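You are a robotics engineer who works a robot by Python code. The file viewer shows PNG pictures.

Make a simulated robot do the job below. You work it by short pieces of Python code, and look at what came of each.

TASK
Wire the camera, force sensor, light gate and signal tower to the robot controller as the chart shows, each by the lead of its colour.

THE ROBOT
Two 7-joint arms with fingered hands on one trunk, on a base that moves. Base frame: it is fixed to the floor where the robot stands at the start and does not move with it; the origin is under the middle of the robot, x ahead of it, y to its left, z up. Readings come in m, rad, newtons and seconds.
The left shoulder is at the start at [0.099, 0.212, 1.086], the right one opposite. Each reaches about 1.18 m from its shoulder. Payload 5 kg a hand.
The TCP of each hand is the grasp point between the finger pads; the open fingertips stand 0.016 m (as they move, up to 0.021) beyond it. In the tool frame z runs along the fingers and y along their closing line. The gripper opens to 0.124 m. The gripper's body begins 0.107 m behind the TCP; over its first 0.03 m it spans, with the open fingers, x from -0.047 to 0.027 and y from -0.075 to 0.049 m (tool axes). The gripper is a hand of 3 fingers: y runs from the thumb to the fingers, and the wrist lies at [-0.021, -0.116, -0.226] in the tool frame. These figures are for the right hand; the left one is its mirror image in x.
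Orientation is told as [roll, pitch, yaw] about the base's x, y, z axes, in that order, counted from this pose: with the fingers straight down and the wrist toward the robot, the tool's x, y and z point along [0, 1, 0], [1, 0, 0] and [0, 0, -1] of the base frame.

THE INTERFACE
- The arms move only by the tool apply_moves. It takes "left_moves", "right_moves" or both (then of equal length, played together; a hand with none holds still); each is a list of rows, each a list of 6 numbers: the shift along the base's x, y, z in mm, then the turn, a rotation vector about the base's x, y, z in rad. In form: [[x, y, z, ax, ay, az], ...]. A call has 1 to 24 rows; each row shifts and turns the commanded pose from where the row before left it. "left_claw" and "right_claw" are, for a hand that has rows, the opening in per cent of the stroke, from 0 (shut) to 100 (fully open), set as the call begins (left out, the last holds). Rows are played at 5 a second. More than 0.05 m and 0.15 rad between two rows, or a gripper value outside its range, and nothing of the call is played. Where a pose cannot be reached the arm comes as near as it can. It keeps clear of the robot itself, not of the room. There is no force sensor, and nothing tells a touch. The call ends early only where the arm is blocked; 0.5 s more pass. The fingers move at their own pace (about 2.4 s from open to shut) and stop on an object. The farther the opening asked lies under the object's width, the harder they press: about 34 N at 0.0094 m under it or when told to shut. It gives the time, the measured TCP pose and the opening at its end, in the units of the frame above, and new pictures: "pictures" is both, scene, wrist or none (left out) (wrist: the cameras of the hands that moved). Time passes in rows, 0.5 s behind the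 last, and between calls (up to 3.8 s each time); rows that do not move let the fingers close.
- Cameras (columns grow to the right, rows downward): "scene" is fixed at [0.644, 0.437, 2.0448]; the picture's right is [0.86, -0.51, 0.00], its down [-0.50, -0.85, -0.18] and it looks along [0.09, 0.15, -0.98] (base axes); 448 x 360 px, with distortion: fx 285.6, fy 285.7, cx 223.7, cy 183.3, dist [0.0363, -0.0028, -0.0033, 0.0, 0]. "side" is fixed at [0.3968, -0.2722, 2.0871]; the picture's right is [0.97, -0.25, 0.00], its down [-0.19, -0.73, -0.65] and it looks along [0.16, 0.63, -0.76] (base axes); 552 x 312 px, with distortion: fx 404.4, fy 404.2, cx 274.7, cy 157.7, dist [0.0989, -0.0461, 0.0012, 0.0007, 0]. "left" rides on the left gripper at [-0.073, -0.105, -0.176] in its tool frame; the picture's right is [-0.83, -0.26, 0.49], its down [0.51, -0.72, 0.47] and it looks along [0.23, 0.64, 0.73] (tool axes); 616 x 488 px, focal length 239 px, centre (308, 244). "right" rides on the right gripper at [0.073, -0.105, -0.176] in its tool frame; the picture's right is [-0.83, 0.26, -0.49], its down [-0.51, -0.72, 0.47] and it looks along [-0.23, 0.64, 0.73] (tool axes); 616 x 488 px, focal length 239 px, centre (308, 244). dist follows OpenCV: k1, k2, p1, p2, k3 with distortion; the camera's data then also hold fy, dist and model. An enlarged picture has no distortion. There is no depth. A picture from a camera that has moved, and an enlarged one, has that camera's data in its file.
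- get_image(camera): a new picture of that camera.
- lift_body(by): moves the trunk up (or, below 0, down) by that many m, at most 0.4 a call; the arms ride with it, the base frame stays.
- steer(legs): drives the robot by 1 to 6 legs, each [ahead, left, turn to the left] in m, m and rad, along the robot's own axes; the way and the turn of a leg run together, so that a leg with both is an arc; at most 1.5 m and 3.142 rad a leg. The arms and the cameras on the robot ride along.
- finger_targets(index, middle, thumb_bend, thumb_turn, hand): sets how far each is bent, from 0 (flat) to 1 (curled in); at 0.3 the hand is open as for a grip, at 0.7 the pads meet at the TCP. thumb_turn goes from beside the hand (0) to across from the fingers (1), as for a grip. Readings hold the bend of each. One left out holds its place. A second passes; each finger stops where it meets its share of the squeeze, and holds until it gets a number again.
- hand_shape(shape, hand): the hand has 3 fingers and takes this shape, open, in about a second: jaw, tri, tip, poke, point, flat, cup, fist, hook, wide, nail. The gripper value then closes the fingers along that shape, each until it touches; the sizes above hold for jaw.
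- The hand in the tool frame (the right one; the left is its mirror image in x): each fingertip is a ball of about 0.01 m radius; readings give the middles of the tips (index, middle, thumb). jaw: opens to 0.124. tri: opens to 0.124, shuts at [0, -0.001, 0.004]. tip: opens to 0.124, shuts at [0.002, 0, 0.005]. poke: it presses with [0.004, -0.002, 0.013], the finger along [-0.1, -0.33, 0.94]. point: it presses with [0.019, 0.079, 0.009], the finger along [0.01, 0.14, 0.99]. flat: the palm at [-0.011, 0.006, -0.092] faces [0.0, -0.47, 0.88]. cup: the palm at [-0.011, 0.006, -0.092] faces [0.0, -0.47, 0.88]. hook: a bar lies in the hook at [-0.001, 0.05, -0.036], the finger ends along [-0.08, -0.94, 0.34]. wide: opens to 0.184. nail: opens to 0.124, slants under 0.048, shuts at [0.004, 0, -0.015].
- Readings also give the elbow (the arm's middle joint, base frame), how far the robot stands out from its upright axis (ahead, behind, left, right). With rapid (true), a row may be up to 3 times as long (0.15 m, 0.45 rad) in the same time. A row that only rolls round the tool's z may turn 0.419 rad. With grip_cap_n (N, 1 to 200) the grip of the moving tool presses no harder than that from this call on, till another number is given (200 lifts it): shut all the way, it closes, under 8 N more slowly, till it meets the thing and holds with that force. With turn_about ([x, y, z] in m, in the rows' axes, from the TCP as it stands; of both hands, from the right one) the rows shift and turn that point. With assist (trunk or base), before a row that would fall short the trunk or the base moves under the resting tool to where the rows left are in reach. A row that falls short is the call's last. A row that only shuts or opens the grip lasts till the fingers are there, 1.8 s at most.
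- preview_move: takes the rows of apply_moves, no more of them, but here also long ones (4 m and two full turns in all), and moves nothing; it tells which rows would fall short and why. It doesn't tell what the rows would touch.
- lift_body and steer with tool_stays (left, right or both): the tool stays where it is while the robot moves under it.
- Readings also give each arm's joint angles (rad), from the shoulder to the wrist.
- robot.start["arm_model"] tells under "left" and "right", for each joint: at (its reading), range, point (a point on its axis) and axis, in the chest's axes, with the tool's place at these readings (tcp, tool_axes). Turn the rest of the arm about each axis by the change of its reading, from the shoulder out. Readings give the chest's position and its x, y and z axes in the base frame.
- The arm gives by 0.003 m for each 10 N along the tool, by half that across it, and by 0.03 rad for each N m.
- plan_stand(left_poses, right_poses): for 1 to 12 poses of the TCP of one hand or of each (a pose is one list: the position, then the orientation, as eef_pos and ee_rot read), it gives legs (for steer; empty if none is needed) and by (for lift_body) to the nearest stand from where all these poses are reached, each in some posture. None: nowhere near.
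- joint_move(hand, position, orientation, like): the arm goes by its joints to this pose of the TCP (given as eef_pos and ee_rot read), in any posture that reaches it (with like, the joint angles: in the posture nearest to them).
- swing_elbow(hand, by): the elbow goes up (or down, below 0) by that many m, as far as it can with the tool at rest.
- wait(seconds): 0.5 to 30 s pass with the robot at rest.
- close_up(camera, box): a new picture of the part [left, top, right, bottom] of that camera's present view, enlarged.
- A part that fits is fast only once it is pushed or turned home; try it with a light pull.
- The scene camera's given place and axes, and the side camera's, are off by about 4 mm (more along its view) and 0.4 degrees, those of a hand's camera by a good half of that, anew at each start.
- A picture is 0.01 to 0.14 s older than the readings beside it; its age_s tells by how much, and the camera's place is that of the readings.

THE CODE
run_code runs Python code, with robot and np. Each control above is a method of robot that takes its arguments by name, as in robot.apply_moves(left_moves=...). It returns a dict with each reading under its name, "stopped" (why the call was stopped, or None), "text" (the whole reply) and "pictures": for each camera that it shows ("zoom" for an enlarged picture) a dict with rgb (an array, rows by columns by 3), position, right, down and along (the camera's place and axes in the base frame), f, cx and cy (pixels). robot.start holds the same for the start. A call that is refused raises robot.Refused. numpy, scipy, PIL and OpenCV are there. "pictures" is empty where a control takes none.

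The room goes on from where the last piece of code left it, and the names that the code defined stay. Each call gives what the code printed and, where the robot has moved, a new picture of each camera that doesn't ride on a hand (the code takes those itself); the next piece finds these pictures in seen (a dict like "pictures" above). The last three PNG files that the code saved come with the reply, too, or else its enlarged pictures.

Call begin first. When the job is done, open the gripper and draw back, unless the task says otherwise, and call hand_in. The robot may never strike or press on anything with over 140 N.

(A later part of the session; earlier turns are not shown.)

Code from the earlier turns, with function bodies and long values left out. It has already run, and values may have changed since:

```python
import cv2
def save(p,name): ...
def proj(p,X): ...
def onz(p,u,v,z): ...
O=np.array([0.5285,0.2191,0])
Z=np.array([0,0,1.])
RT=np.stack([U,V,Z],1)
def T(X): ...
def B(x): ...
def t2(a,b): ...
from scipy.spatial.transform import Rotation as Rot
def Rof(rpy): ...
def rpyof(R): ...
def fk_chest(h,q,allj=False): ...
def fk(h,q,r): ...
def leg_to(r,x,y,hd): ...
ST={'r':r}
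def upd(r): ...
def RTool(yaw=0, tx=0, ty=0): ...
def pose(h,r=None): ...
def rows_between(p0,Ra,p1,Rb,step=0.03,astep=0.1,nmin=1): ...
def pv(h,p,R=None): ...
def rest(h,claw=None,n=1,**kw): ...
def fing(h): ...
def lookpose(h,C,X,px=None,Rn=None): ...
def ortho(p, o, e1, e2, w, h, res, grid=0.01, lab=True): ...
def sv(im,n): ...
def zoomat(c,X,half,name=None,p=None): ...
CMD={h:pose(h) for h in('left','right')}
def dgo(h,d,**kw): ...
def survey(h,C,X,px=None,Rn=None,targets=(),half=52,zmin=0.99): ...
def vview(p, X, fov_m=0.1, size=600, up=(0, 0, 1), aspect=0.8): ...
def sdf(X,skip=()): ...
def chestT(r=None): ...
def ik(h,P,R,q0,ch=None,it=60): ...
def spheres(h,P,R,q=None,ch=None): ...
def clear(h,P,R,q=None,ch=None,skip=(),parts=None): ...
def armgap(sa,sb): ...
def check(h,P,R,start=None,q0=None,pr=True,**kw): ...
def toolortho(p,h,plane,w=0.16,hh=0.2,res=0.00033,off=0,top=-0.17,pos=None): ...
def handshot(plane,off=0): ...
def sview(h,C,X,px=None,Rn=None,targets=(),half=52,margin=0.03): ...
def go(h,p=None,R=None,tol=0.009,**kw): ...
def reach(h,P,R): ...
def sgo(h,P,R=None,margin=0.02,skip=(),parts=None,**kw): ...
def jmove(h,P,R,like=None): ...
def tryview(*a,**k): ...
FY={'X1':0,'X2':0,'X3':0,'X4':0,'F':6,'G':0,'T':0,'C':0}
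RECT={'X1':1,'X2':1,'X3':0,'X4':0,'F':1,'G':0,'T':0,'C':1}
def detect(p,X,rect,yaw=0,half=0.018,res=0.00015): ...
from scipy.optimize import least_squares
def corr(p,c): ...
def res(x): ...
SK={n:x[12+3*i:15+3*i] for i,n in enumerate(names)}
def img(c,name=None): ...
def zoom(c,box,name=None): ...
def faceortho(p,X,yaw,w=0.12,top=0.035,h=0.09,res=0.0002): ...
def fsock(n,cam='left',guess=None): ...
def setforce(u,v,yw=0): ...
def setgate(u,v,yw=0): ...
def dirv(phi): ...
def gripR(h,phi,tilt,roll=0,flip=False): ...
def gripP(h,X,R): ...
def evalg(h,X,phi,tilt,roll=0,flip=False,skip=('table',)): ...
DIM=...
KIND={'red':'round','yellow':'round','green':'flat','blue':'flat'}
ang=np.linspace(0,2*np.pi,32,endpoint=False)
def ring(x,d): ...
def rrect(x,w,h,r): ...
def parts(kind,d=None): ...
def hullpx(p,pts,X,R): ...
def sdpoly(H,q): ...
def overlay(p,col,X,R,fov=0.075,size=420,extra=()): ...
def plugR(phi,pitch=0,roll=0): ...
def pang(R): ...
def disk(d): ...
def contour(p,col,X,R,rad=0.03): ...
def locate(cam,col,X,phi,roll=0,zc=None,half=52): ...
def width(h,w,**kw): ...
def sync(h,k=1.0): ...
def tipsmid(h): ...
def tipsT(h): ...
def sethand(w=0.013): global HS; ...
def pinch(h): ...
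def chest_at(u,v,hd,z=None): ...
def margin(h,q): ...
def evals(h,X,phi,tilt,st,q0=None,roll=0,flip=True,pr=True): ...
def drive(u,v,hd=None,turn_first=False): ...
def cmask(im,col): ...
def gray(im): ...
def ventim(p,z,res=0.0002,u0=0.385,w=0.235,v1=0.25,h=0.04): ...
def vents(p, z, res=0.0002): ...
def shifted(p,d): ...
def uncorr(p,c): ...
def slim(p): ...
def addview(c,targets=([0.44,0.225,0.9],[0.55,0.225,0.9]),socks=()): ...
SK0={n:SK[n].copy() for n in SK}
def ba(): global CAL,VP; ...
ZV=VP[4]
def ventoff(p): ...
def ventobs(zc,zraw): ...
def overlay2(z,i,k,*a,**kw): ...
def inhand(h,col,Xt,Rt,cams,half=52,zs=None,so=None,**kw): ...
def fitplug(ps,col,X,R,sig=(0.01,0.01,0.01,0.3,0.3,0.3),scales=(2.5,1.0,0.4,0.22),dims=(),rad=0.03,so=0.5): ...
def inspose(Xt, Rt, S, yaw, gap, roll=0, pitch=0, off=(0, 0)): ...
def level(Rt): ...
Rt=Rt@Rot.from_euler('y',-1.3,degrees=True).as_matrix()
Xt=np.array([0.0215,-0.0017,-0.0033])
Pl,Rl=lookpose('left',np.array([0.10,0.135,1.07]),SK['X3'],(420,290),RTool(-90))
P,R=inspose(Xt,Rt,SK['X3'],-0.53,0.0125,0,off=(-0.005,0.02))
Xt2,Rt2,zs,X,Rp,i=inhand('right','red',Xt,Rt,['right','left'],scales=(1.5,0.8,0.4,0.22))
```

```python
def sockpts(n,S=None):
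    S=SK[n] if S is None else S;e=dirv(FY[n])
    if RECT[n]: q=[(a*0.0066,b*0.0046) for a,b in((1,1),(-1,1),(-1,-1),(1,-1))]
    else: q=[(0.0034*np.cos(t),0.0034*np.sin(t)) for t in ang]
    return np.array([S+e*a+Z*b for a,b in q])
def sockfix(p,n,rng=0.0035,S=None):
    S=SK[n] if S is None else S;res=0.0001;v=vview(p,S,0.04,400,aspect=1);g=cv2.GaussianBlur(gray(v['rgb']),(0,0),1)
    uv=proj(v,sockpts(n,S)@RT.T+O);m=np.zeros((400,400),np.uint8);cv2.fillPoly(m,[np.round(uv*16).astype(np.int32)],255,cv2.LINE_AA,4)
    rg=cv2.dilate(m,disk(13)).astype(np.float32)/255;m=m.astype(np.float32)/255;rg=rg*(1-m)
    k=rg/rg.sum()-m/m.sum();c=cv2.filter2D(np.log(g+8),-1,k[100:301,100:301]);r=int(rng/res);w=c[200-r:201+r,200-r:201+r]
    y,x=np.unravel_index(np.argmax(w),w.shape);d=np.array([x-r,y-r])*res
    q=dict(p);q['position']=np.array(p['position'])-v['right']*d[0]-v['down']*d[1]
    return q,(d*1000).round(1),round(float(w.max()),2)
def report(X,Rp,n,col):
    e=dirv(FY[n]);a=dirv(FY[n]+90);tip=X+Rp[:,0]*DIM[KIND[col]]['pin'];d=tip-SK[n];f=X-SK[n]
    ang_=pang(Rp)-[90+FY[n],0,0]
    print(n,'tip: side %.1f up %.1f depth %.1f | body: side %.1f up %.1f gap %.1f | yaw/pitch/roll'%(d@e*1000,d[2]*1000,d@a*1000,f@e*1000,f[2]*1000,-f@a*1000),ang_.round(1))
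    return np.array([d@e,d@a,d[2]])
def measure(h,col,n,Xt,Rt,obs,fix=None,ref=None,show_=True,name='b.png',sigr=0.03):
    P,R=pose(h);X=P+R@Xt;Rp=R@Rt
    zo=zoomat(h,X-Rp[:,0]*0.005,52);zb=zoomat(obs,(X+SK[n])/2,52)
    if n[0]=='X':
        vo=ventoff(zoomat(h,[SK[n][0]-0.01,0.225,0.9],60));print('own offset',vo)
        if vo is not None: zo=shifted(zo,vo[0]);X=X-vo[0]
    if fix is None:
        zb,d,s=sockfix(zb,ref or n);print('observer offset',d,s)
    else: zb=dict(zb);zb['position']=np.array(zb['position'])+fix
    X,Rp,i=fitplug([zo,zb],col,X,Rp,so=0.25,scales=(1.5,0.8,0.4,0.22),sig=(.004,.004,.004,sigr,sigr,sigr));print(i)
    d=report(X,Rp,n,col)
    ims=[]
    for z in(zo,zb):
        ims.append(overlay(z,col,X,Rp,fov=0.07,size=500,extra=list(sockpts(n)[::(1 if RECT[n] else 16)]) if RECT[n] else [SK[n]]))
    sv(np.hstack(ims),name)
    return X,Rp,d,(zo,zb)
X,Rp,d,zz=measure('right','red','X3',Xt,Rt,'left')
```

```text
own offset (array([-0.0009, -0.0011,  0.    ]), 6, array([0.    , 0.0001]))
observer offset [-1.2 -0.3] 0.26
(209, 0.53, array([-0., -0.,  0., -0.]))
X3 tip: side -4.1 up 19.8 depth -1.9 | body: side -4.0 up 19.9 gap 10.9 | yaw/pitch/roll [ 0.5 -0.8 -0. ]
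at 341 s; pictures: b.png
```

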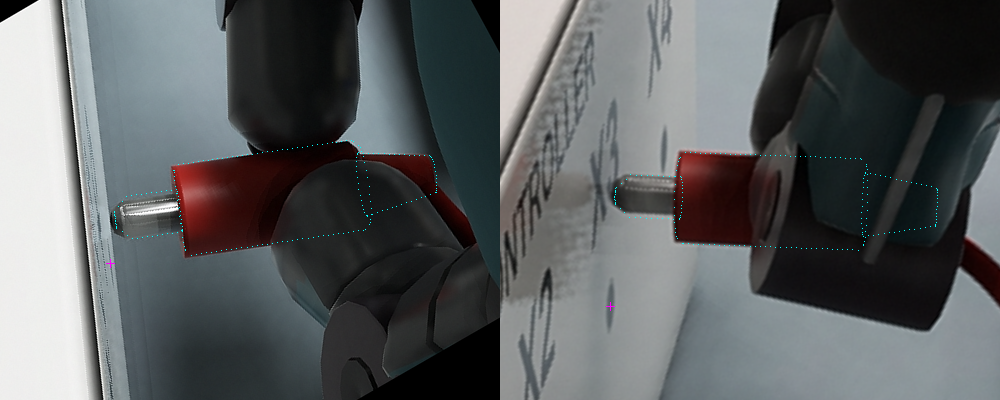

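```python
def keep(h,X,Rp,zo):
    # in-hand pose from a fit, using the own camera's corrected place
    P,R=pose(h);p=img(h);dd=T(zo['position'])-T(p['position']);return R.T@(X-dd-P),R.T@Rp
Xt,Rt=keep('right',X,Rp,zz[0]);print(Xt,Rt[:,0])
dgo('right',[4.1,-0.3,-19.8],step=0.004,settle=2)
X,Rp,d,zz=measure('right','red','X3',Xt,Rt,'left')
```

```text
[ 0.0215 -0.0029 -0.0031] [0.9673 0.0178 0.2529]
right at [0.5319 0.168  0.8362] err mm [ 2.   0.6 -0.7] rot deg [ 0.13 -0.03 -0.1 ] w 0.0018 q [ 1.35  0.42 -1.28  1.07  0.52 -1.05  1.52]
own offset (array([ 0.0004, -0.0004,  0.    ]), 4, array([0.0001, 0.    ]))
observer offset [-1.2 -0.3] 0.34
(212, 0.57, array([-0., -0.,  0., -0.]))
X3 tip: side 0.5 up -0.7 depth -3.1 | body: side 0.6 up -0.4 gap 12.1 | yaw/pitch/roll [ 0.7 -1.6 -0. ]
at 342 s; pictures: scene, side, b.png
```

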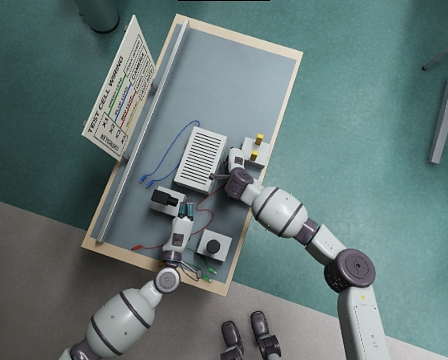

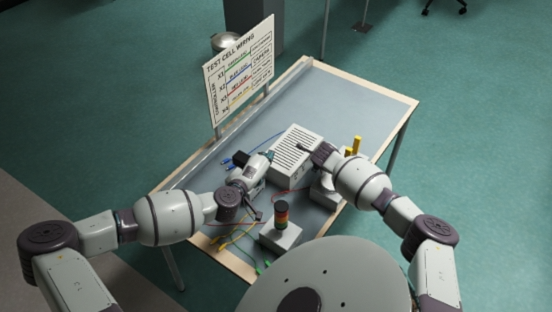

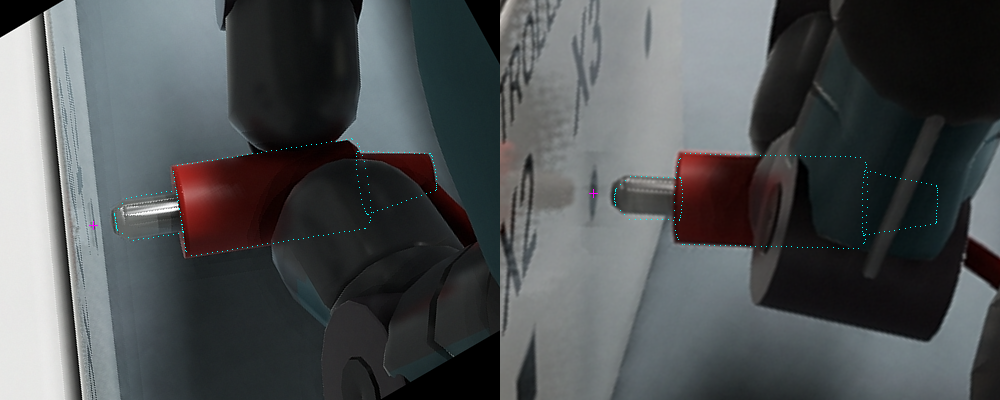

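```python
rest('right',0,1,grip_cap_n=16)
dgo('right',[-0.4,1,0.5],step=0.001)
dgo('right',[0,6,0],step=0.001,settle=1);fing('right')
X,Rp,d,zz=measure('right','red','X3',Xt,Rt,'left',ref='X4')
```

```text
right at [0.5329 0.1689 0.8378] err mm [3.3 0.6 0.4] rot deg [ 0.13 -0.03 -0.1 ] w 0.0018 q [ 1.35  0.42 -1.28  1.07  0.52 -1.05  1.52]
right at [0.5323 0.1711 0.8374] err mm [ 2.8 -3.3 -0. ] rot deg [ 0.13 -0.03 -0.16] w 0.0014 q [ 1.35  0.41 -1.28  1.05  0.52 -1.04  1.51]
nail 0.0014 [0.75, 1.0, 0.5, 1.0] [[0.0097, 0.0105, -0.0132], [-0.0135, -0.0027, -0.0713], [0.0015, -0.0149, -0.0162]]
own offset (array([-0.0002,  0.0003,  0.    ]), 4, array([0., 0.]))
observer offset [-1.3 -0.4] 0.27
(240, 0.42, array([ 0., -0.,  0.,  0.]))
X3 tip: side 0.2 up 2.3 depth 1.1 | body: side 0.5 up 2.5 gap 7.9 | yaw/pitch/roll [ 1.9 -1.4 -0. ]
at 346 s; pictures: scene, side, b.png
```

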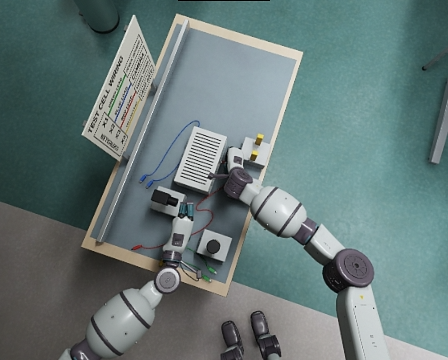

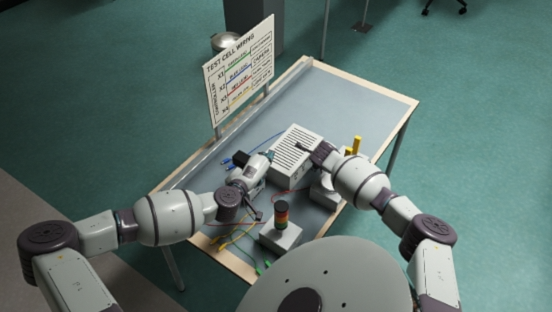

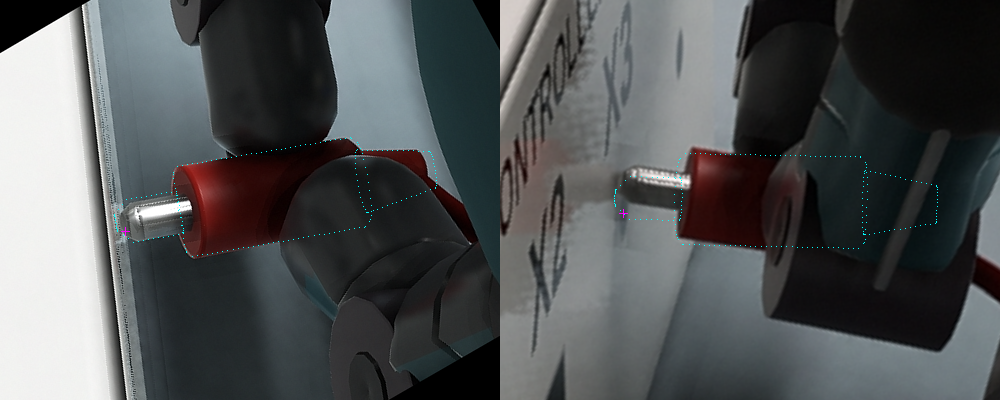

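```python
dgo('right',[0,-6,0],step=0.002,settle=1);fing('right')
Rt_=Rt@Rot.from_euler('y',-8,degrees=True).as_matrix()
X,Rp,d,zz=measure('right','red','X3',Xt+[0,0,-0.002],Rt_,'left',ref='X4',sigr=0.2)
save(zoomat('left',SK['X3']+[0,-0.04,0.02],52),'a.png')
```

```text
right at [0.5307 0.1673 0.8399] err mm [ 1.1 -1.   2.5] rot deg [0.01 0.25 0.02] w 0.0016 q [ 1.35  0.42 -1.3   1.07  0.54 -1.04  1.52]
nail 0.0016 [0.75, 1.0, 0.5, 1.0] [[0.0086, 0.0089, -0.0143], [-0.0135, -0.0027, -0.0713], [0.0039, -0.0146, -0.0165]]
own offset (array([-0.0009, -0.0012,  0.    ]), 4, array([0.0001, 0.0001]))
observer offset [-1.2 -0.8] 0.27
(248, 0.41, array([ 0.1, -0. , -0. ,  0.1]))
X3 tip: side -2.4 up 5.3 depth -1.4 | body: side -1.6 up 4.5 gap 10.4 | yaw/pitch/roll [ 5.4  5.6 -0.3]
at 347 s; pictures: scene, side, b.png, a.png
```

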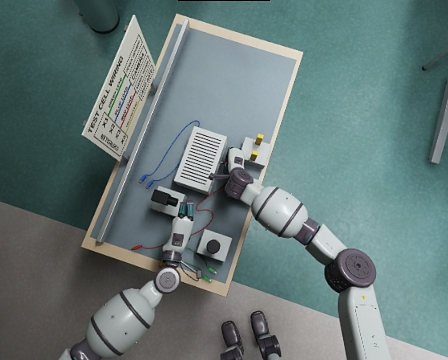

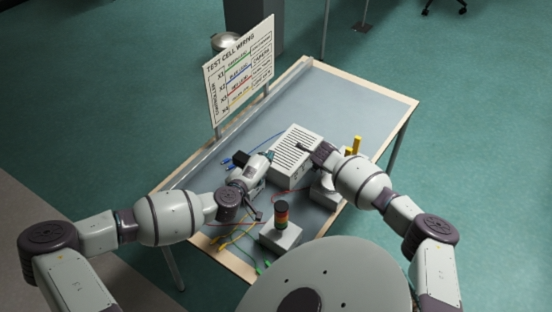

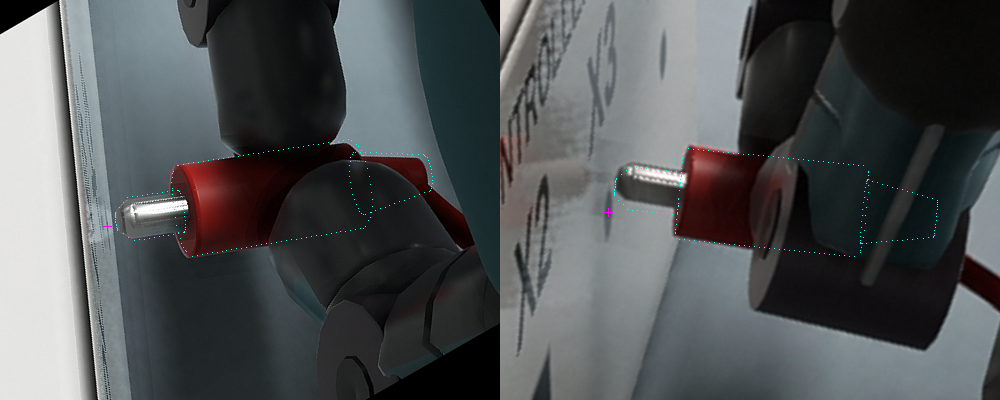

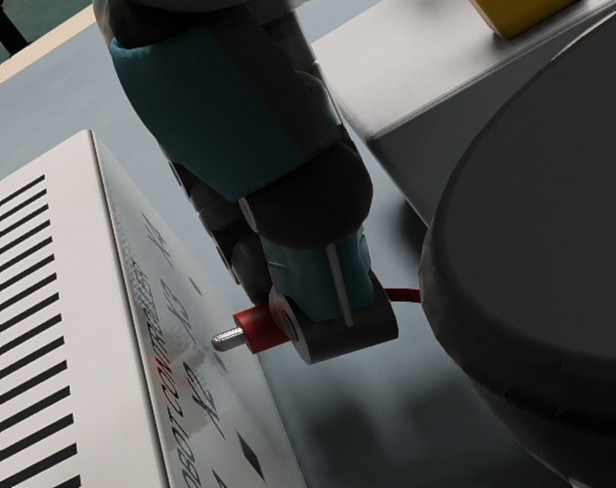

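```python
def turnabout(h,X,w,d=(0,0,0),**kw):
    P,R=CMD[h];Pm,Rm=pose(h);Q=Rot.from_rotvec(w).as_matrix();c=X+(P-Pm)
    return go(h,c+Q@(P-c)+np.array(d)/1000,Q@R,**kw)
def alignw(Rp,n,col):
    if KIND[col]=='round': return np.cross(Rp[:,0],dirv(90+FY[n]))
    return Rot.from_matrix(plugR(90+FY[n])@Rp.T).as_rotvec()
Xt,Rt=keep('right',X,Rp,zz[0]);print(Xt,Rt[:,0])
turnabout('right',X,alignw(Rp,'X3','red'),[1.6,-3,-4.5],step=0.002,astep=0.03,settle=1)
rest('right',0,1,grip_cap_n=14)
import io,contextlib
def qmeasure(*a,**k):
    f=io.StringIO()
    with contextlib.redirect_stdout(f): o=measure(*a,**k)
    print(f.getvalue().strip().split('\n')[-1]);return o
for k in range(4):
    X,Rp,d,zz=qmeasure('right','red','X3',Xt,Rt,'left',ref='X3',sigr=0.06)
    print('   meas-cmd',((pose('right')[0]-CMD['right'][0])*1000).round(1),ST['r']['right_joint angles'])
    if k<3: dgo('right',[0,1,0],step=0.001,quiet=True)
```

```text
[ 0.023  -0.004  -0.0042] [ 0.9877 -0.0656  0.1417]
right at [0.5308 0.1631 0.835 ] err mm [ 1.8 -1.1 -0.2] rot deg [-0.01  0.07  0.05] w 0.002 q [ 1.37  0.36 -1.31  1.    0.52 -1.17  1.55]
X3 tip: side 1.2 up -2.9 depth -4.9 | body: side 1.0 up -2.9 gap 13.9 | yaw/pitch/roll [-0.8  0.1 -0.3]
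   meas-cmd [ 1.8 -1.1 -0.3] [1.374, 0.365, -1.314, 1.004, 0.515, -1.173, 1.55]
X3 tip: side 1.7 up -3.8 depth -4.3 | body: side 1.5 up -3.8 gap 13.2 | yaw/pitch/roll [-1.6 -0.1 -0.3]
   meas-cmd [ 1.7 -1.5 -0.3] [1.374, 0.361, -1.314, 1.002, 0.515, -1.173, 1.552]
X3 tip: side 2.7 up -3.1 depth -3.3 | body: side 2.5 up -3.2 gap 12.3 | yaw/pitch/roll [-1.4  0.7 -0.3]
   meas-cmd [3.1 1.1 0.4] [1.374, 0.36, -1.314, 0.997, 0.515, -1.173, 1.55]
X3 tip: side 3.0 up -4.4 depth -1.9 | body: side 2.7 up -4.6 gap 10.9 | yaw/pitch/roll [-1.8  0.9 -0.3]
   meas-cmd [ 2.9  0.6 -0.2] [1.374, 0.356, -1.312, 0.993, 0.513, -1.171, 1.55]
at 351 s; pictures: scene, side, b.png
```

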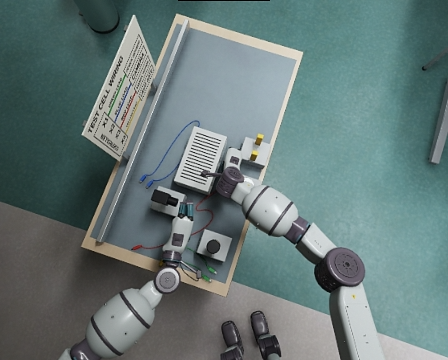

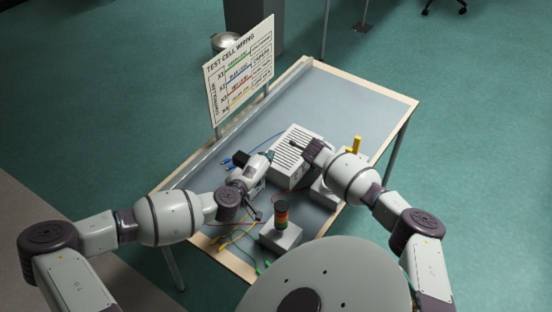

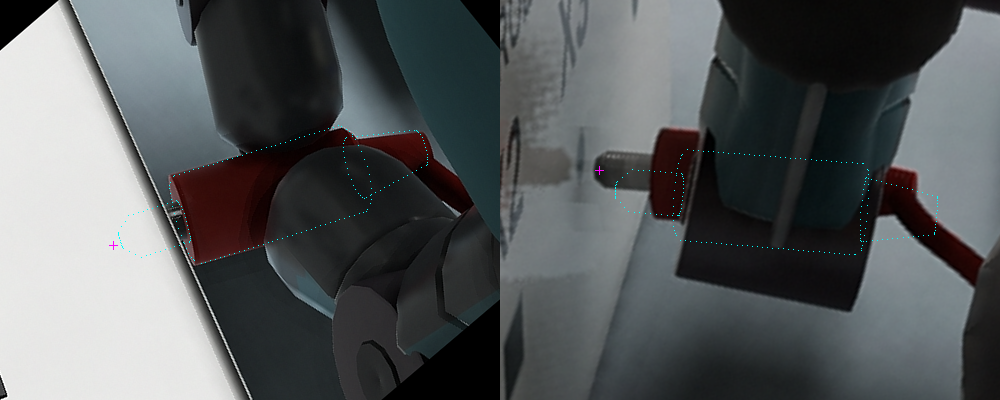

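```python
def ventfix(c,u=0.5,half=None,pr=True):
    z=zoomat(c,[u,0.225,ZV],half or (75 if c==WORK else 52));o=vents(z,ZV)
    if len(o)<3: print('few vents',len(o));return np.zeros(6)
    k=np.round((o[:,0]-VP[0])/VP[1]);uu=VP[0]+VP[1]*k;Xw=np.stack([uu,VP[2]+(uu-0.5)*VP[3],np.full(len(o),ZV)],1)@RT.T+O
    uv=proj(z,np.c_[o,np.full(len(o),ZV)]@RT.T+O)
    s=least_squares(lambda x:np.r_[(proj(corr(z,x),Xw)-uv).ravel()/0.6,x/np.array([0.0008]*3+[0.0015]*3)],np.zeros(6),x_scale=0.001,loss='soft_l1')
    if pr:print(c,'vents',len(o),(s.x*1000).round(1),'rms px %.2f'%(np.abs(s.fun[:-6]).mean()*0.6))
    return s.x
WORK='right'
def measure(h,col,n,Xt,Rt,obs,name='b.png',sigr=0.05,fixes=None,fov=0.06):
    P,R=pose(h);X=P+R@Xt;Rp=R@Rt
    zo0=zoomat(h,X-Rp[:,0]*0.008,52);zb0=zoomat(obs,(X+SK[n])/2,52)
    fo,fb=fixes or (ventfix(h,SK[n][0]-0.02),ventfix(obs,SK[n][0]-0.04))
    zo=corr(zo0,fo);zb=corr(zb0,fb)
    A0=RT.T@np.stack([zo0['right'],zo0['down'],zo0['along']],1);A1=RT.T@np.stack([zo['right'],zo['down'],zo['along']],1);Q=A1@A0.T
    c0,c1=T(zo0['position']),T(zo['position']);X=c1+Q@(X-c0);Rp=Q@Rp
    X,Rp,i=fitplug([zo,zb],col,X,Rp,so=0.2,scales=(2.5,1.2,0.5,0.22),sig=(.003,.003,.003,sigr,sigr,sigr));print(i)
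    d=report(X,Rp,n,col)
    sv(np.hstack([overlay(z,col,X,Rp,fov=fov,size=500,extra=list(sockpts(n)[::(1 if RECT[n] else 8)])) for z in(zo,zb)]),name)
    return dict(X=X,R=Rp,d=d,Xt=R.T@(c0+Q.T@(X-c1)-P),Rt=R.T@Q.T@Rp,z=(zo,zb))
m=measure('right','red','X3',Xt,Rt,'left');print(m['Xt'],m['Rt'][:,0])
```

```text
right vents 5 [-0.1 -0.2 -0.1  0.2 -0.2 -0.2] rms px 0.16
left vents 15 [ 0.9 -0.7  0.7 -0.9  1.4  0.2] rms px 0.10
(151, 0.46, array([-0., -0.,  0.,  0.]))
X3 tip: side 2.3 up -3.8 depth -1.8 | body: side 2.1 up -3.9 gap 10.8 | yaw/pitch/roll [-1.2  0.6 -0.3]
[ 0.0218 -0.0026 -0.003 ] [ 0.9904 -0.0443  0.1311]
at 351 s; pictures: b.png
```

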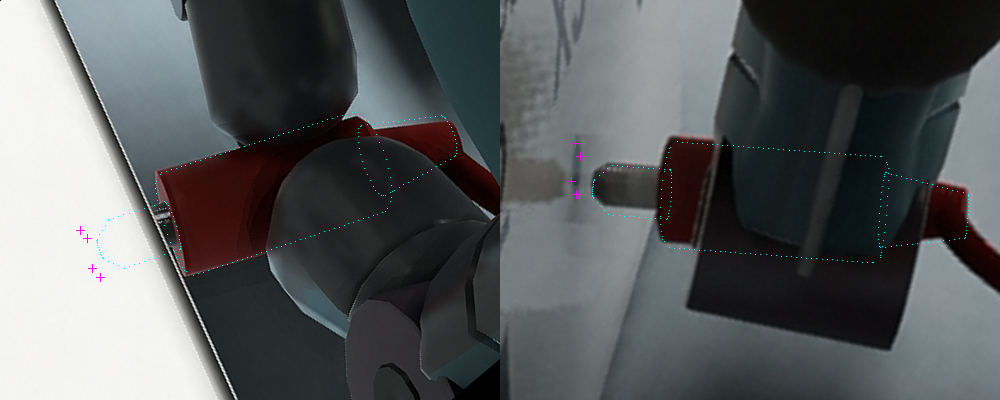

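```python
from scipy.ndimage import map_coordinates
def chroma(im,col):
    f=im.astype(np.float32);r,g,b=f[...,0],f[...,1],f[...,2]
    return {'red':r-(g+b)/2,'yellow':(r+g)/2-b,'green':g-(r+b)/2,'blue':b-(r+g)/2}[col]
def contour(p,col,X,R,rad=0.03):
    m=cmask(p['rgb'],col);cs,_=cv2.findContours(m,cv2.RETR_EXTERNAL,cv2.CHAIN_APPROX_NONE)
    q=np.vstack([c[:,0] for c in cs]+[np.zeros((0,2))]).astype(int);H,W=m.shape
    c=X-R[:,0]*0.015;sc_=p['f']/((B(c)-p['position'])@p['along'])
    keep_=cv2.dilate(cv2.morphologyEx(m,cv2.MORPH_OPEN,disk(0.0046*sc_)),disk(0.003*sc_))
    q=q[(np.linalg.norm(q-proj(p,B(c)),axis=1)<rad*sc_)&(q[:,0]>1)&(q[:,1]>1)&(q[:,0]<W-2)&(q[:,1]<H-2)]
    q=q[keep_[q[:,1],q[:,0]]>0]
    q=q[::max(1,int(round(sc_/2500)))]
    if len(q)==0: return q.astype(float),sc_
    mb=cv2.GaussianBlur(m.astype(np.float32),(0,0),2.5);gy,gx=np.gradient(mb);n=-np.stack([gx[q[:,1],q[:,0]],gy[q[:,1],q[:,0]]],1);n/=np.linalg.norm(n,axis=1)[:,None]+1e-9
    ch=cv2.GaussianBlur(chroma(p['rgb'],col),(0,0),1.0);t=np.arange(-4,5.01,0.25);S=q[:,None]+t[None,:,None]*n[:,None]
    pr=map_coordinates(ch,[S[...,1],S[...,0]],order=1,mode='nearest');g=pr[:,:-4]-pr[:,4:];k=g.argmax(1);ok=(k>0)&(k<g.shape[1]-1)&(g.max(1)>1.0)
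    return (q+(t[k+2]-0.4)[:,None]*n)[ok],sc_
m=measure('right','red','X3',m['Xt'],m['Rt'],'left');print(m['Xt'],m['Rt'][:,0])
ims=[]
for z in m['z']:
    q,s=contour(z,'red',m['X'],m['R']);im=np.clip(z['rgb']*1.6,0,255).astype(np.uint8).copy();c=proj(z,B(m['X']-m['R'][:,0]*0.012)).astype(int);h_=int(s*0.028)
    im=cv2.resize(im,None,fx=3,fy=3,interpolation=cv2.INTER_CUBIC)
    for a in q: cv2.circle(im,tuple(np.round(a*3+1).astype(int).tolist()),1,(0,255,0),-1)
    ims.append(cv2.resize(im[max(0,3*(c[1]-h_)):3*(c[1]+h_),max(0,3*(c[0]-h_)):3*(c[0]+h_)],(450,450),interpolation=cv2.INTER_AREA))
sv(np.hstack(ims),'a.png')
```

```text
right vents 5 [-0.1 -0.2 -0.1  0.2 -0.2 -0.2] rms px 0.21
left vents 15 [ 0.9 -0.7  0.7 -0.9  1.4  0.2] rms px 0.10
(273, 0.53, array([ 0.1,  0.1, -0.1,  0. ]))
X3 tip: side 2.3 up -2.8 depth -1.7 | body: side 1.7 up -2.7 gap 10.7 | yaw/pitch/roll [-3.8 -0.5 -0.3]
[ 0.022  -0.0031 -0.0042] [0.9887 0.0026 0.1501]
at 351 s; pictures: b.png, a.png
```

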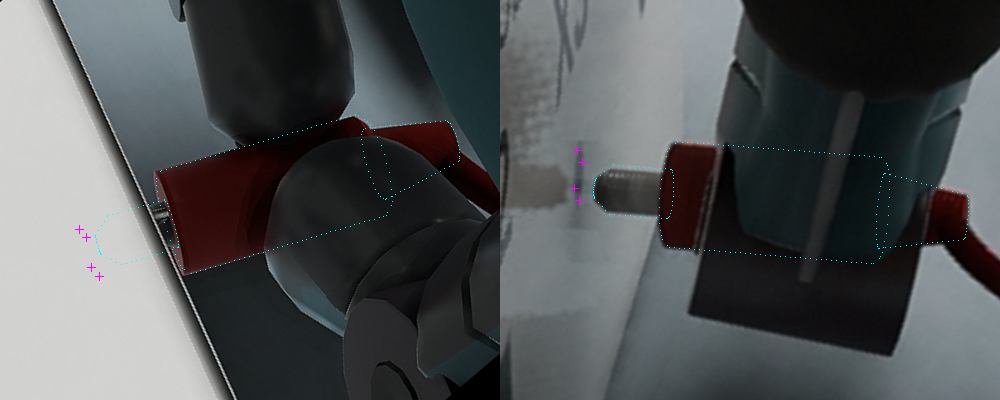

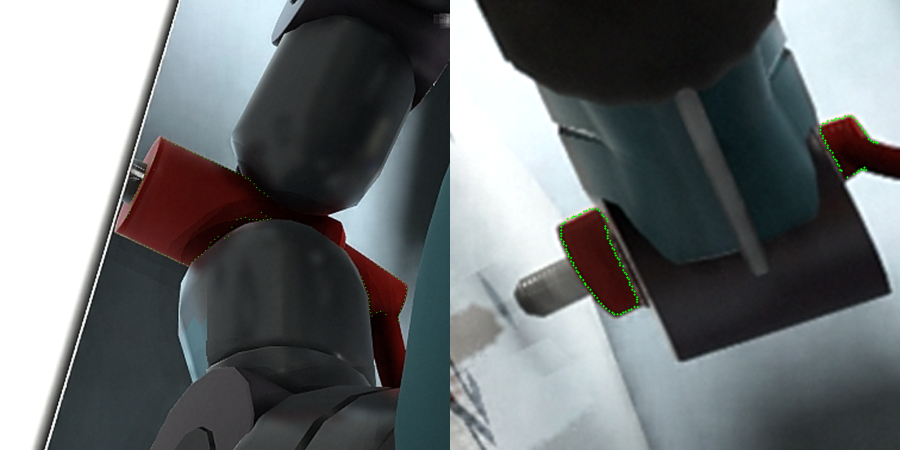

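```python
def servo(h,col,n,obs,m,depth=-1.5,tol=0.35,it=6,gain=0.8,rot=True,**k):
    for j in range(it):
        d=m['d']*1000;w=alignw(m['R'],n,col)
        if abs(d[0])<tol and abs(d[2])<tol and abs(d[1]-depth)<0.8 and (np.linalg.norm(w)<0.03 or not rot): print('aligned');break
        mv=-dirv(FY[n])*d[0]*gain-Z*d[2]*gain+dirv(FY[n]+90)*(depth-d[1])*(0.8 if abs(depth-d[1])>0.5 else 0)
        tip=m['X']+m['R'][:,0]*DIM[KIND[col]]['pin']
        turnabout(h,tip,w if rot and np.linalg.norm(w)>0.025 else np.zeros(3),mv,step=0.002,astep=0.03,settle=1,quiet=True)
        m=qmeasure(h,col,n,m['Xt'],m['Rt'],obs,**k)
    return m
m=servo('right','red','X3','left',m,depth=-2)
```

```text
X3 tip: side 0.9 up -1.4 depth -1.6 | body: side 0.8 up -1.4 gap 10.6 | yaw/pitch/roll [-0.7 -0.3  0. ]
X3 tip: side -0.3 up -0.1 depth -1.7 | body: side -0.3 up -0.2 gap 10.7 | yaw/pitch/roll [0.1 0.5 0.1]
aligned
at 353 s; pictures: scene, side, b.png
```

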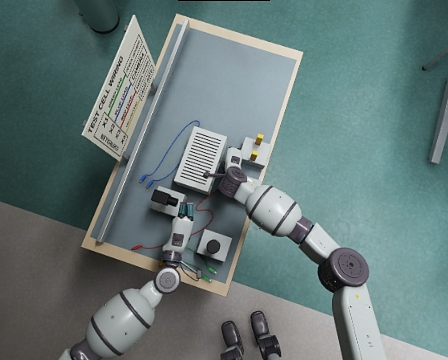

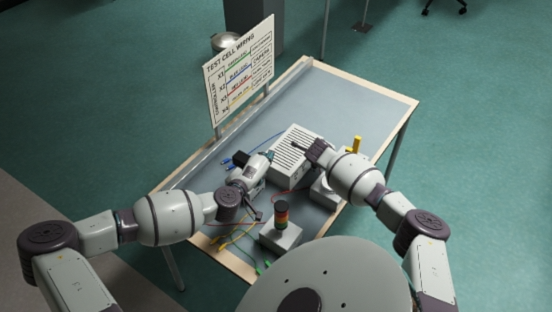

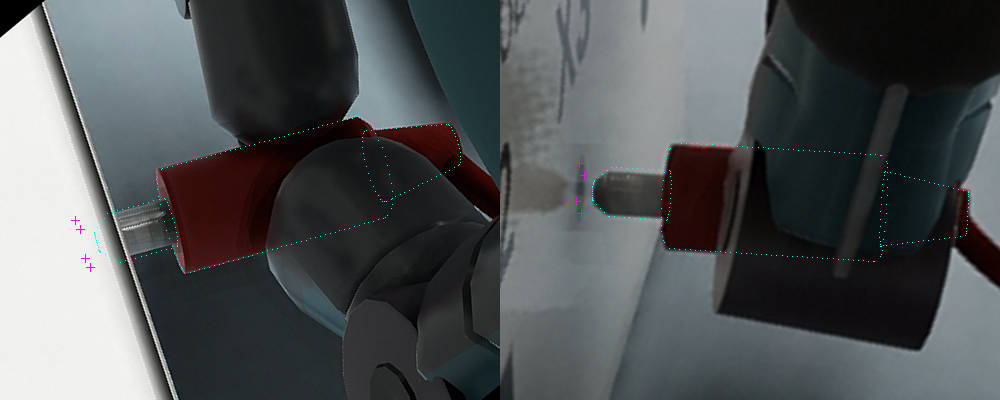

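```python
def advance(h,col,n,obs,m,steps,st=1.0,bias=(0,0),gain=0.6,lag=2.2,**k):
    d0=m['d'][1]*1000;tot=0
    for j in range(steps):
        d=m['d']*1000;mv=-dirv(FY[n])*np.clip((d[0]-bias[0])*gain,-1,1)-Z*np.clip((d[2]-bias[1])*gain,-1,1)+dirv(FY[n]+90)*st;tot+=st
        dgo(h,mv,step=0.002,quiet=True);m=qmeasure(h,col,n,m['Xt'],m['Rt'],obs,**k)
        lg=tot-(m['d'][1]*1000-d0);print('    lag %.1f'%lg,'Xt',(m['Xt']*1000).round(1),'tips',np.round(np.array(ST['r'][h+'_fingertips'])[[0,2]]*1000,1).tolist())
        if lg>lag or np.linalg.norm(alignw(m['R'],n,col))>0.1: break
    return m
m=advance('right','red','X3','left',m,6,bias=(0,0.3))
```

```text
X3 tip: side -1.1 up 0.1 depth -0.8 | body: side -0.9 up 0.3 gap 9.8 | yaw/pitch/roll [ 1.  -1.3  0. ]
    lag 0.1 Xt [21.7 -3.7 -3.7] tips [[6.1, 9.2, -14.1], [4.3, -15.2, -14.5]]
X3 tip: side -0.2 up 0.0 depth -0.6 | body: side -0.0 up 0.3 gap 9.6 | yaw/pitch/roll [ 0.8 -1.5  0.1]
    lag 0.9 Xt [22.3 -2.4 -4.6] tips [[6.1, 9.2, -14.1], [4.3, -15.2, -14.5]]
X3 tip: side -0.4 up 0.2 depth 0.3 | body: side 0.0 up 0.6 gap 8.7 | yaw/pitch/roll [ 2.6 -2.7  0.2]
    lag 1.0 Xt [19.8 -4.  -3.7] tips [[5.9, 10.1, -14.0], [4.3, -15.2, -14.5]]
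X3 tip: side -0.6 up 0.3 depth 0.7 | body: side -0.2 up 0.7 gap 8.3 | yaw/pitch/roll [ 2.5 -2.7  0.1]
    lag 1.6 Xt [20.2 -4.4 -3.1] tips [[5.9, 10.1, -14.0], [4.2, -15.2, -16.0]]
X3 tip: side -0.4 up 0.1 depth 1.8 | body: side 0.1 up 0.4 gap 7.2 | yaw/pitch/roll [ 3.  -1.9  0.3]
    lag 1.6 Xt [20.8 -2.2 -5.3] tips [[5.9, 10.1, -14.0], [4.2, -15.2, -16.0]]
X3 tip: side -0.3 up 0.0 depth 2.6 | body: side 0.4 up 0.5 gap 6.4 | yaw/pitch/roll [ 4.3 -2.6  0.2]
    lag 1.8 Xt [20.9 -4.2 -4.4] tips [[5.9, 10.1, -14.0], [3.1, -14.4, -15.8]]
at 356 s; pictures: scene, side, b.png
```

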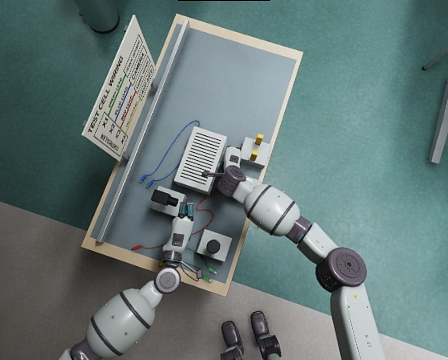

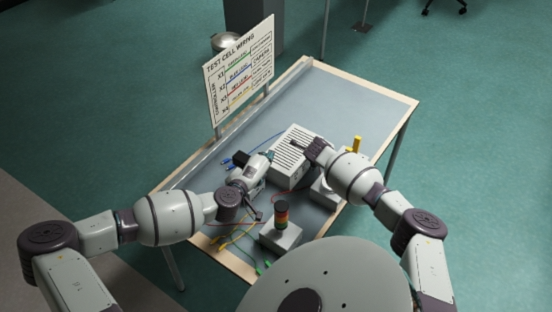

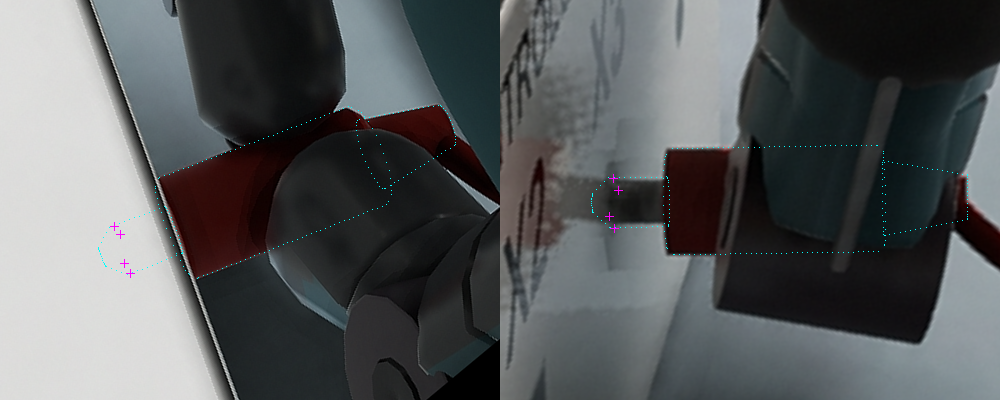

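```python
def pushin(h,col,n,obs,m,steps,st=1.2,gain=0.5,lag=3.0,**k):
    d0=m['d'][1]*1000;tot=0;arm=DIM[KIND[col]]['pin']*1000+17
    for j in range(steps):
        a=m['R'][:,0];e=dirv(FY[n]);mv=e*np.clip(a@e*arm*gain,-1,1)+Z*np.clip(a[2]*arm*gain,-1,1)+dirv(FY[n]+90)*st;tot+=st
        dgo(h,mv,step=0.002,quiet=True);m=qmeasure(h,col,n,m['Xt'],m['Rt'],obs,**k)
        lg=tot-(m['d'][1]*1000-d0);print('    lag %.1f'%lg,'Xt',(m['Xt']*1000).round(1),'meas-cmd',((pose(h)[0]-CMD[h][0])*1000).round(1))
        if lg>lag or np.linalg.norm(alignw(m['R'],n,col))>0.13: break
    return m
m=pushin('right','red','X3','left',m,7,lag=2.5)
```

```text
X3 tip: side -0.4 up 0.1 depth 2.9 | body: side 0.1 up 0.4 gap 6.1 | yaw/pitch/roll [ 3.3 -1.9  0.1]
    lag 0.9 Xt [20.3 -3.3 -4.4] meas-cmd [ 2.7 -0.3  0.1]
X3 tip: side -0.1 up -0.3 depth 3.3 | body: side 0.3 up -0.1 gap 5.7 | yaw/pitch/roll [ 2.9 -1.8  0.2]
    lag 1.7 Xt [20.3 -3.  -4.3] meas-cmd [ 3.2 -1.   0.1]
X3 tip: side -0.2 up -0.3 depth 3.6 | body: side 0.2 up -0.2 gap 5.4 | yaw/pitch/roll [ 2.2 -1.1  0.2]
    lag 2.5 Xt [20.2 -2.3 -5.1] meas-cmd [ 2.7 -2.  -0.5]
at 357 s; pictures: scene, side, b.png
```

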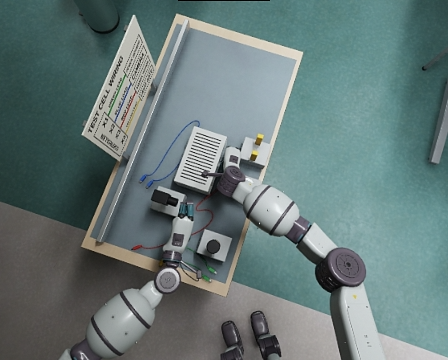

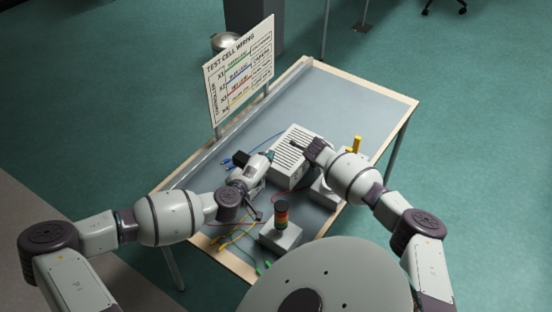

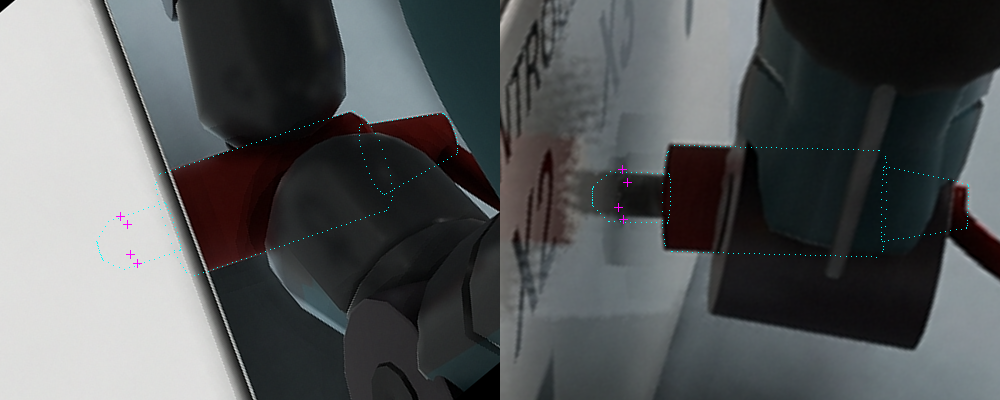

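```python
print(clear('right',*pose('right'),ST['r']['right_joint angles']));fing('right')
z=zoomat('left',SK['X3']+[0,-0.03,0.04],52);save(vview(z,SK['X3']+[0,-0.03,0.04],0.17,700),'a.png')
z=zoomat('right',SK['X3']+[0.01,-0.02,0.03],90);save(vview(z,SK['X3']+[0.01,-0.02,0.03],0.13,600,up=(1,0,0)),'b.png')
```

```text
(0.0091, 'ctl', 'idx1')
nail 0.0013 [0.75, 1.0, 0.5, 1.0] [[0.0059, 0.0101, -0.014], [-0.0135, -0.0027, -0.0713], [0.0031, -0.0144, -0.0158]]
at 357 s; pictures: a.png, b.png
```

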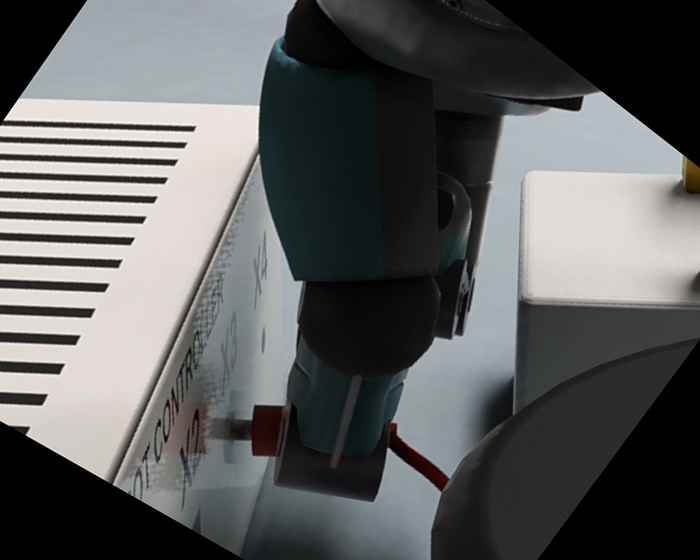

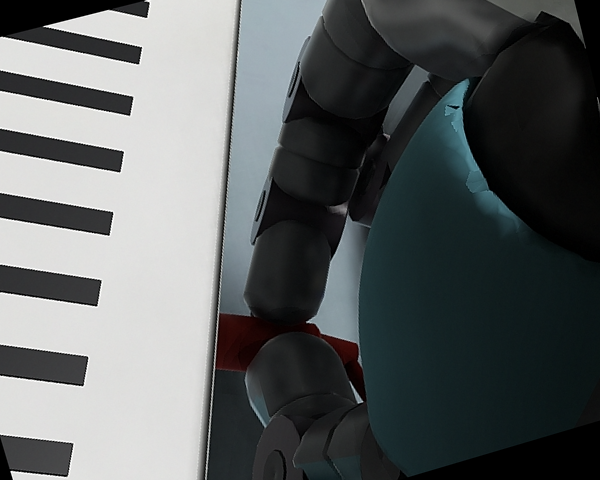

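```python
rest('right',0,2,grip_cap_n=22)
m=qmeasure('right','red','X3',m['Xt'],m['Rt'],'left')
m=pushin('right','red','X3','left',m,7,st=1.2,lag=3.5);fing('right')
```

```text
X3 tip: side -0.2 up -0.4 depth 3.7 | body: side 0.2 up -0.2 gap 5.3 | yaw/pitch/roll [ 2.6 -1.3  0.2]
X3 tip: side -0.2 up -0.3 depth 3.9 | body: side 0.2 up -0.1 gap 5.1 | yaw/pitch/roll [ 2.5 -1.1  0.1]
    lag 1.0 Xt [18.2 -3.1 -5.4] meas-cmd [ 4.4 -2.  -0.4]
X3 tip: side -0.1 up -0.4 depth 4.2 | body: side 0.2 up -0.2 gap 4.8 | yaw/pitch/roll [ 2.  -1.3  0.1]
    lag 1.9 Xt [20.1 -2.7 -6.6] meas-cmd [ 4.8 -2.7 -0.2]
X3 tip: side -0.2 up -0.4 depth 4.7 | body: side 0.2 up -0.1 gap 4.3 | yaw/pitch/roll [ 2.8 -1.8  0.1]
    lag 2.7 Xt [19.1 -3.3 -5.1] meas-cmd [ 5.5 -3.7  0. ]
X3 tip: side -0.1 up -0.5 depth 4.7 | body: side 0.4 up -0.2 gap 4.3 | yaw/pitch/roll [ 3.  -1.5  0.1]
    lag 3.8 Xt [19.  -3.4 -5.2] meas-cmd [ 6.4 -4.8  0.3]
nail 0.001 [0.75, 1.0, 0.5, 1.0] [[0.0059, 0.0101, -0.014], [-0.0135, -0.0027, -0.0713], [0.0018, -0.0147, -0.0152]]
at 360 s; pictures: scene, side, b.png
```

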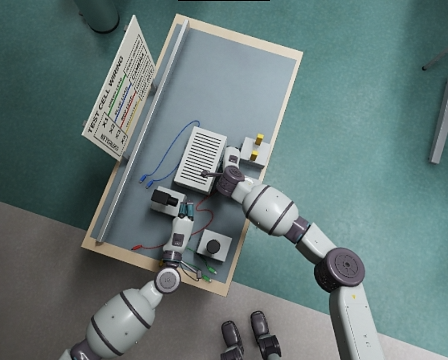

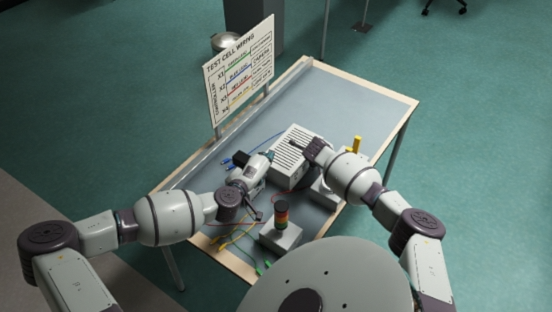

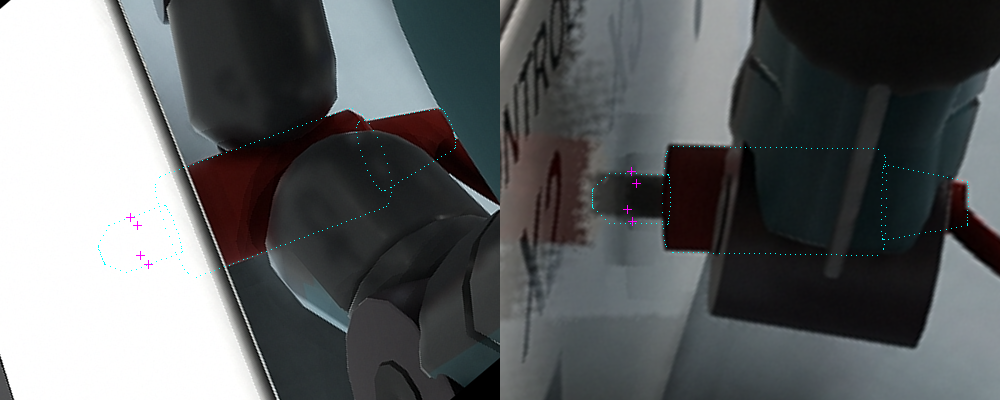

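```python
def stat(h): print('    meas-cmd',((pose(h)[0]-CMD[h][0])*1000).round(1),'rot',np.degrees(Rot.from_matrix(pose(h)[1]@CMD[h][1].T).as_rotvec()).round(2))
print(ventfix('left',0.49))
for k in range(4):
    dgo('right',[1.2,0,0],step=0.002,quiet=True);m=qmeasure('right','red','X3',m['Xt'],m['Rt'],'left');stat('right')
```

```text
left vents 15 [-0.4 -1.1  1.3 -0.1 -0.7  0.2] rms px 0.11
[-0.0004 -0.0011  0.0013 -0.0001 -0.0007  0.0002]
X3 tip: side -0.2 up -0.4 depth 4.9 | body: side 0.3 up -0.2 gap 4.1 | yaw/pitch/roll [ 3.4 -1.2  0.1]
    meas-cmd [ 5.2 -4.7  0.4] rot [ 0.24  0.22 -0.44]
X3 tip: side -0.1 up -0.1 depth 4.9 | body: side 0.4 up 0.1 gap 4.1 | yaw/pitch/roll [ 3.5 -0.8  0.1]
    meas-cmd [ 4.6 -4.6  0.9] rot [ 0.24  0.22 -0.33]
X3 tip: side -0.3 up -0.3 depth 5.0 | body: side 0.5 up -0.2 gap 4.0 | yaw/pitch/roll [ 5.1 -0.9  0.1]
    meas-cmd [ 3.6 -4.5  0.9] rot [ 0.24  0.22 -0.33]
X3 tip: side -0.4 up -0.4 depth 5.1 | body: side 0.6 up -0.2 gap 3.9 | yaw/pitch/roll [ 6.6 -0.8  0.1]
    meas-cmd [ 1.6 -3.   0.9] rot [ 0.41  0.22 -0.33]
at 361 s; pictures: scene, side, b.png
```

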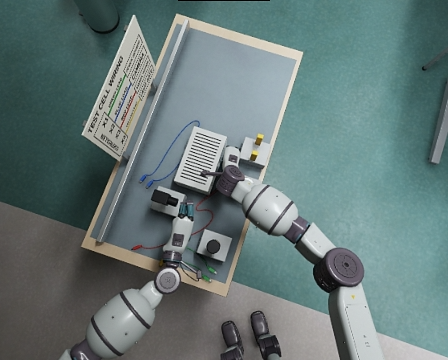

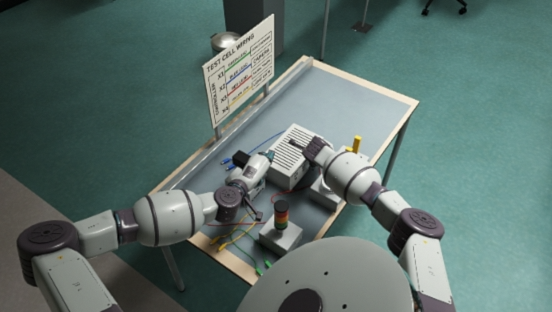

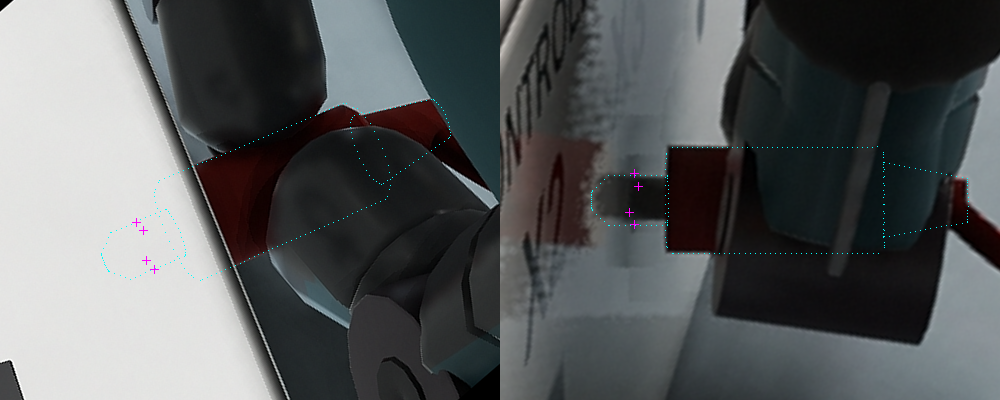

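```python
dgo('right',[-3.5,0,0],step=0.002,quiet=True);m=qmeasure('right','red','X3',m['Xt'],m['Rt'],'left');stat('right')
m=pushin('right','red','X3','left',m,7,st=1.2,lag=3.5);fing('right');stat('right')
```

```text
X3 tip: side -0.4 up -0.2 depth 5.1 | body: side 0.4 up -0.2 gap 3.9 | yaw/pitch/roll [ 5.1 -0.4  0.2]
    meas-cmd [ 4.6 -3.1  1.5] rot [ 0.36  0.28 -0.44]
X3 tip: side -0.5 up -0.3 depth 5.3 | body: side 0.2 up -0.3 gap 3.7 | yaw/pitch/roll [4.1 0.2 0.2]
    lag 1.0 Xt [19.1 -2.3 -5.7] meas-cmd [ 5.4 -5.1 -0.6]
Traceback (most recent call last):
  File "code69", line 18, in measure
    X,Rp,i=fitplug([zo,zb],col,X,Rp,so=0.2,scales=(2.5,1.2,0.5,0.22),sig=(.003,.003,.003,sigr,sigr,sigr));print(i)
           ~~~~~~~^^^^^^^^^^^^^^^^^^^^^^^^^^^^^^^^^^^^^^^^^^^^^^^^^^^^^^^^^^^^^^^^^^^^^^^^^^^^^^^^^^^^^^^
  File "code62", line 27, in fitplug
    x=least_squares(f,x,x_scale=np.r_[[0.001]*3,[0.05]*3,[0.001]*(2*n)],max_nfev=40).x
      ~~~~~~~~~~~~~^^^^^^^^^^^^^^^^^^^^^^^^^^^^^^^^^^^^^^^^^^^^^^^^^^^^^^^^^^^^^^^^^
  File "code62", line 25, in f
    e=dist(x)/s;k=np.where(e<0,0.5,4.0);e=e*np.sqrt(k/(k+e*e))
      ~~~~^^^
  File "code62", line 21, in dist
    return np.concatenate(o)
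           ~~~~~~~~~~~~~~^^^
ValueError: need at least one array to concatenate
at 363 s; pictures: scene, side, b.png
```

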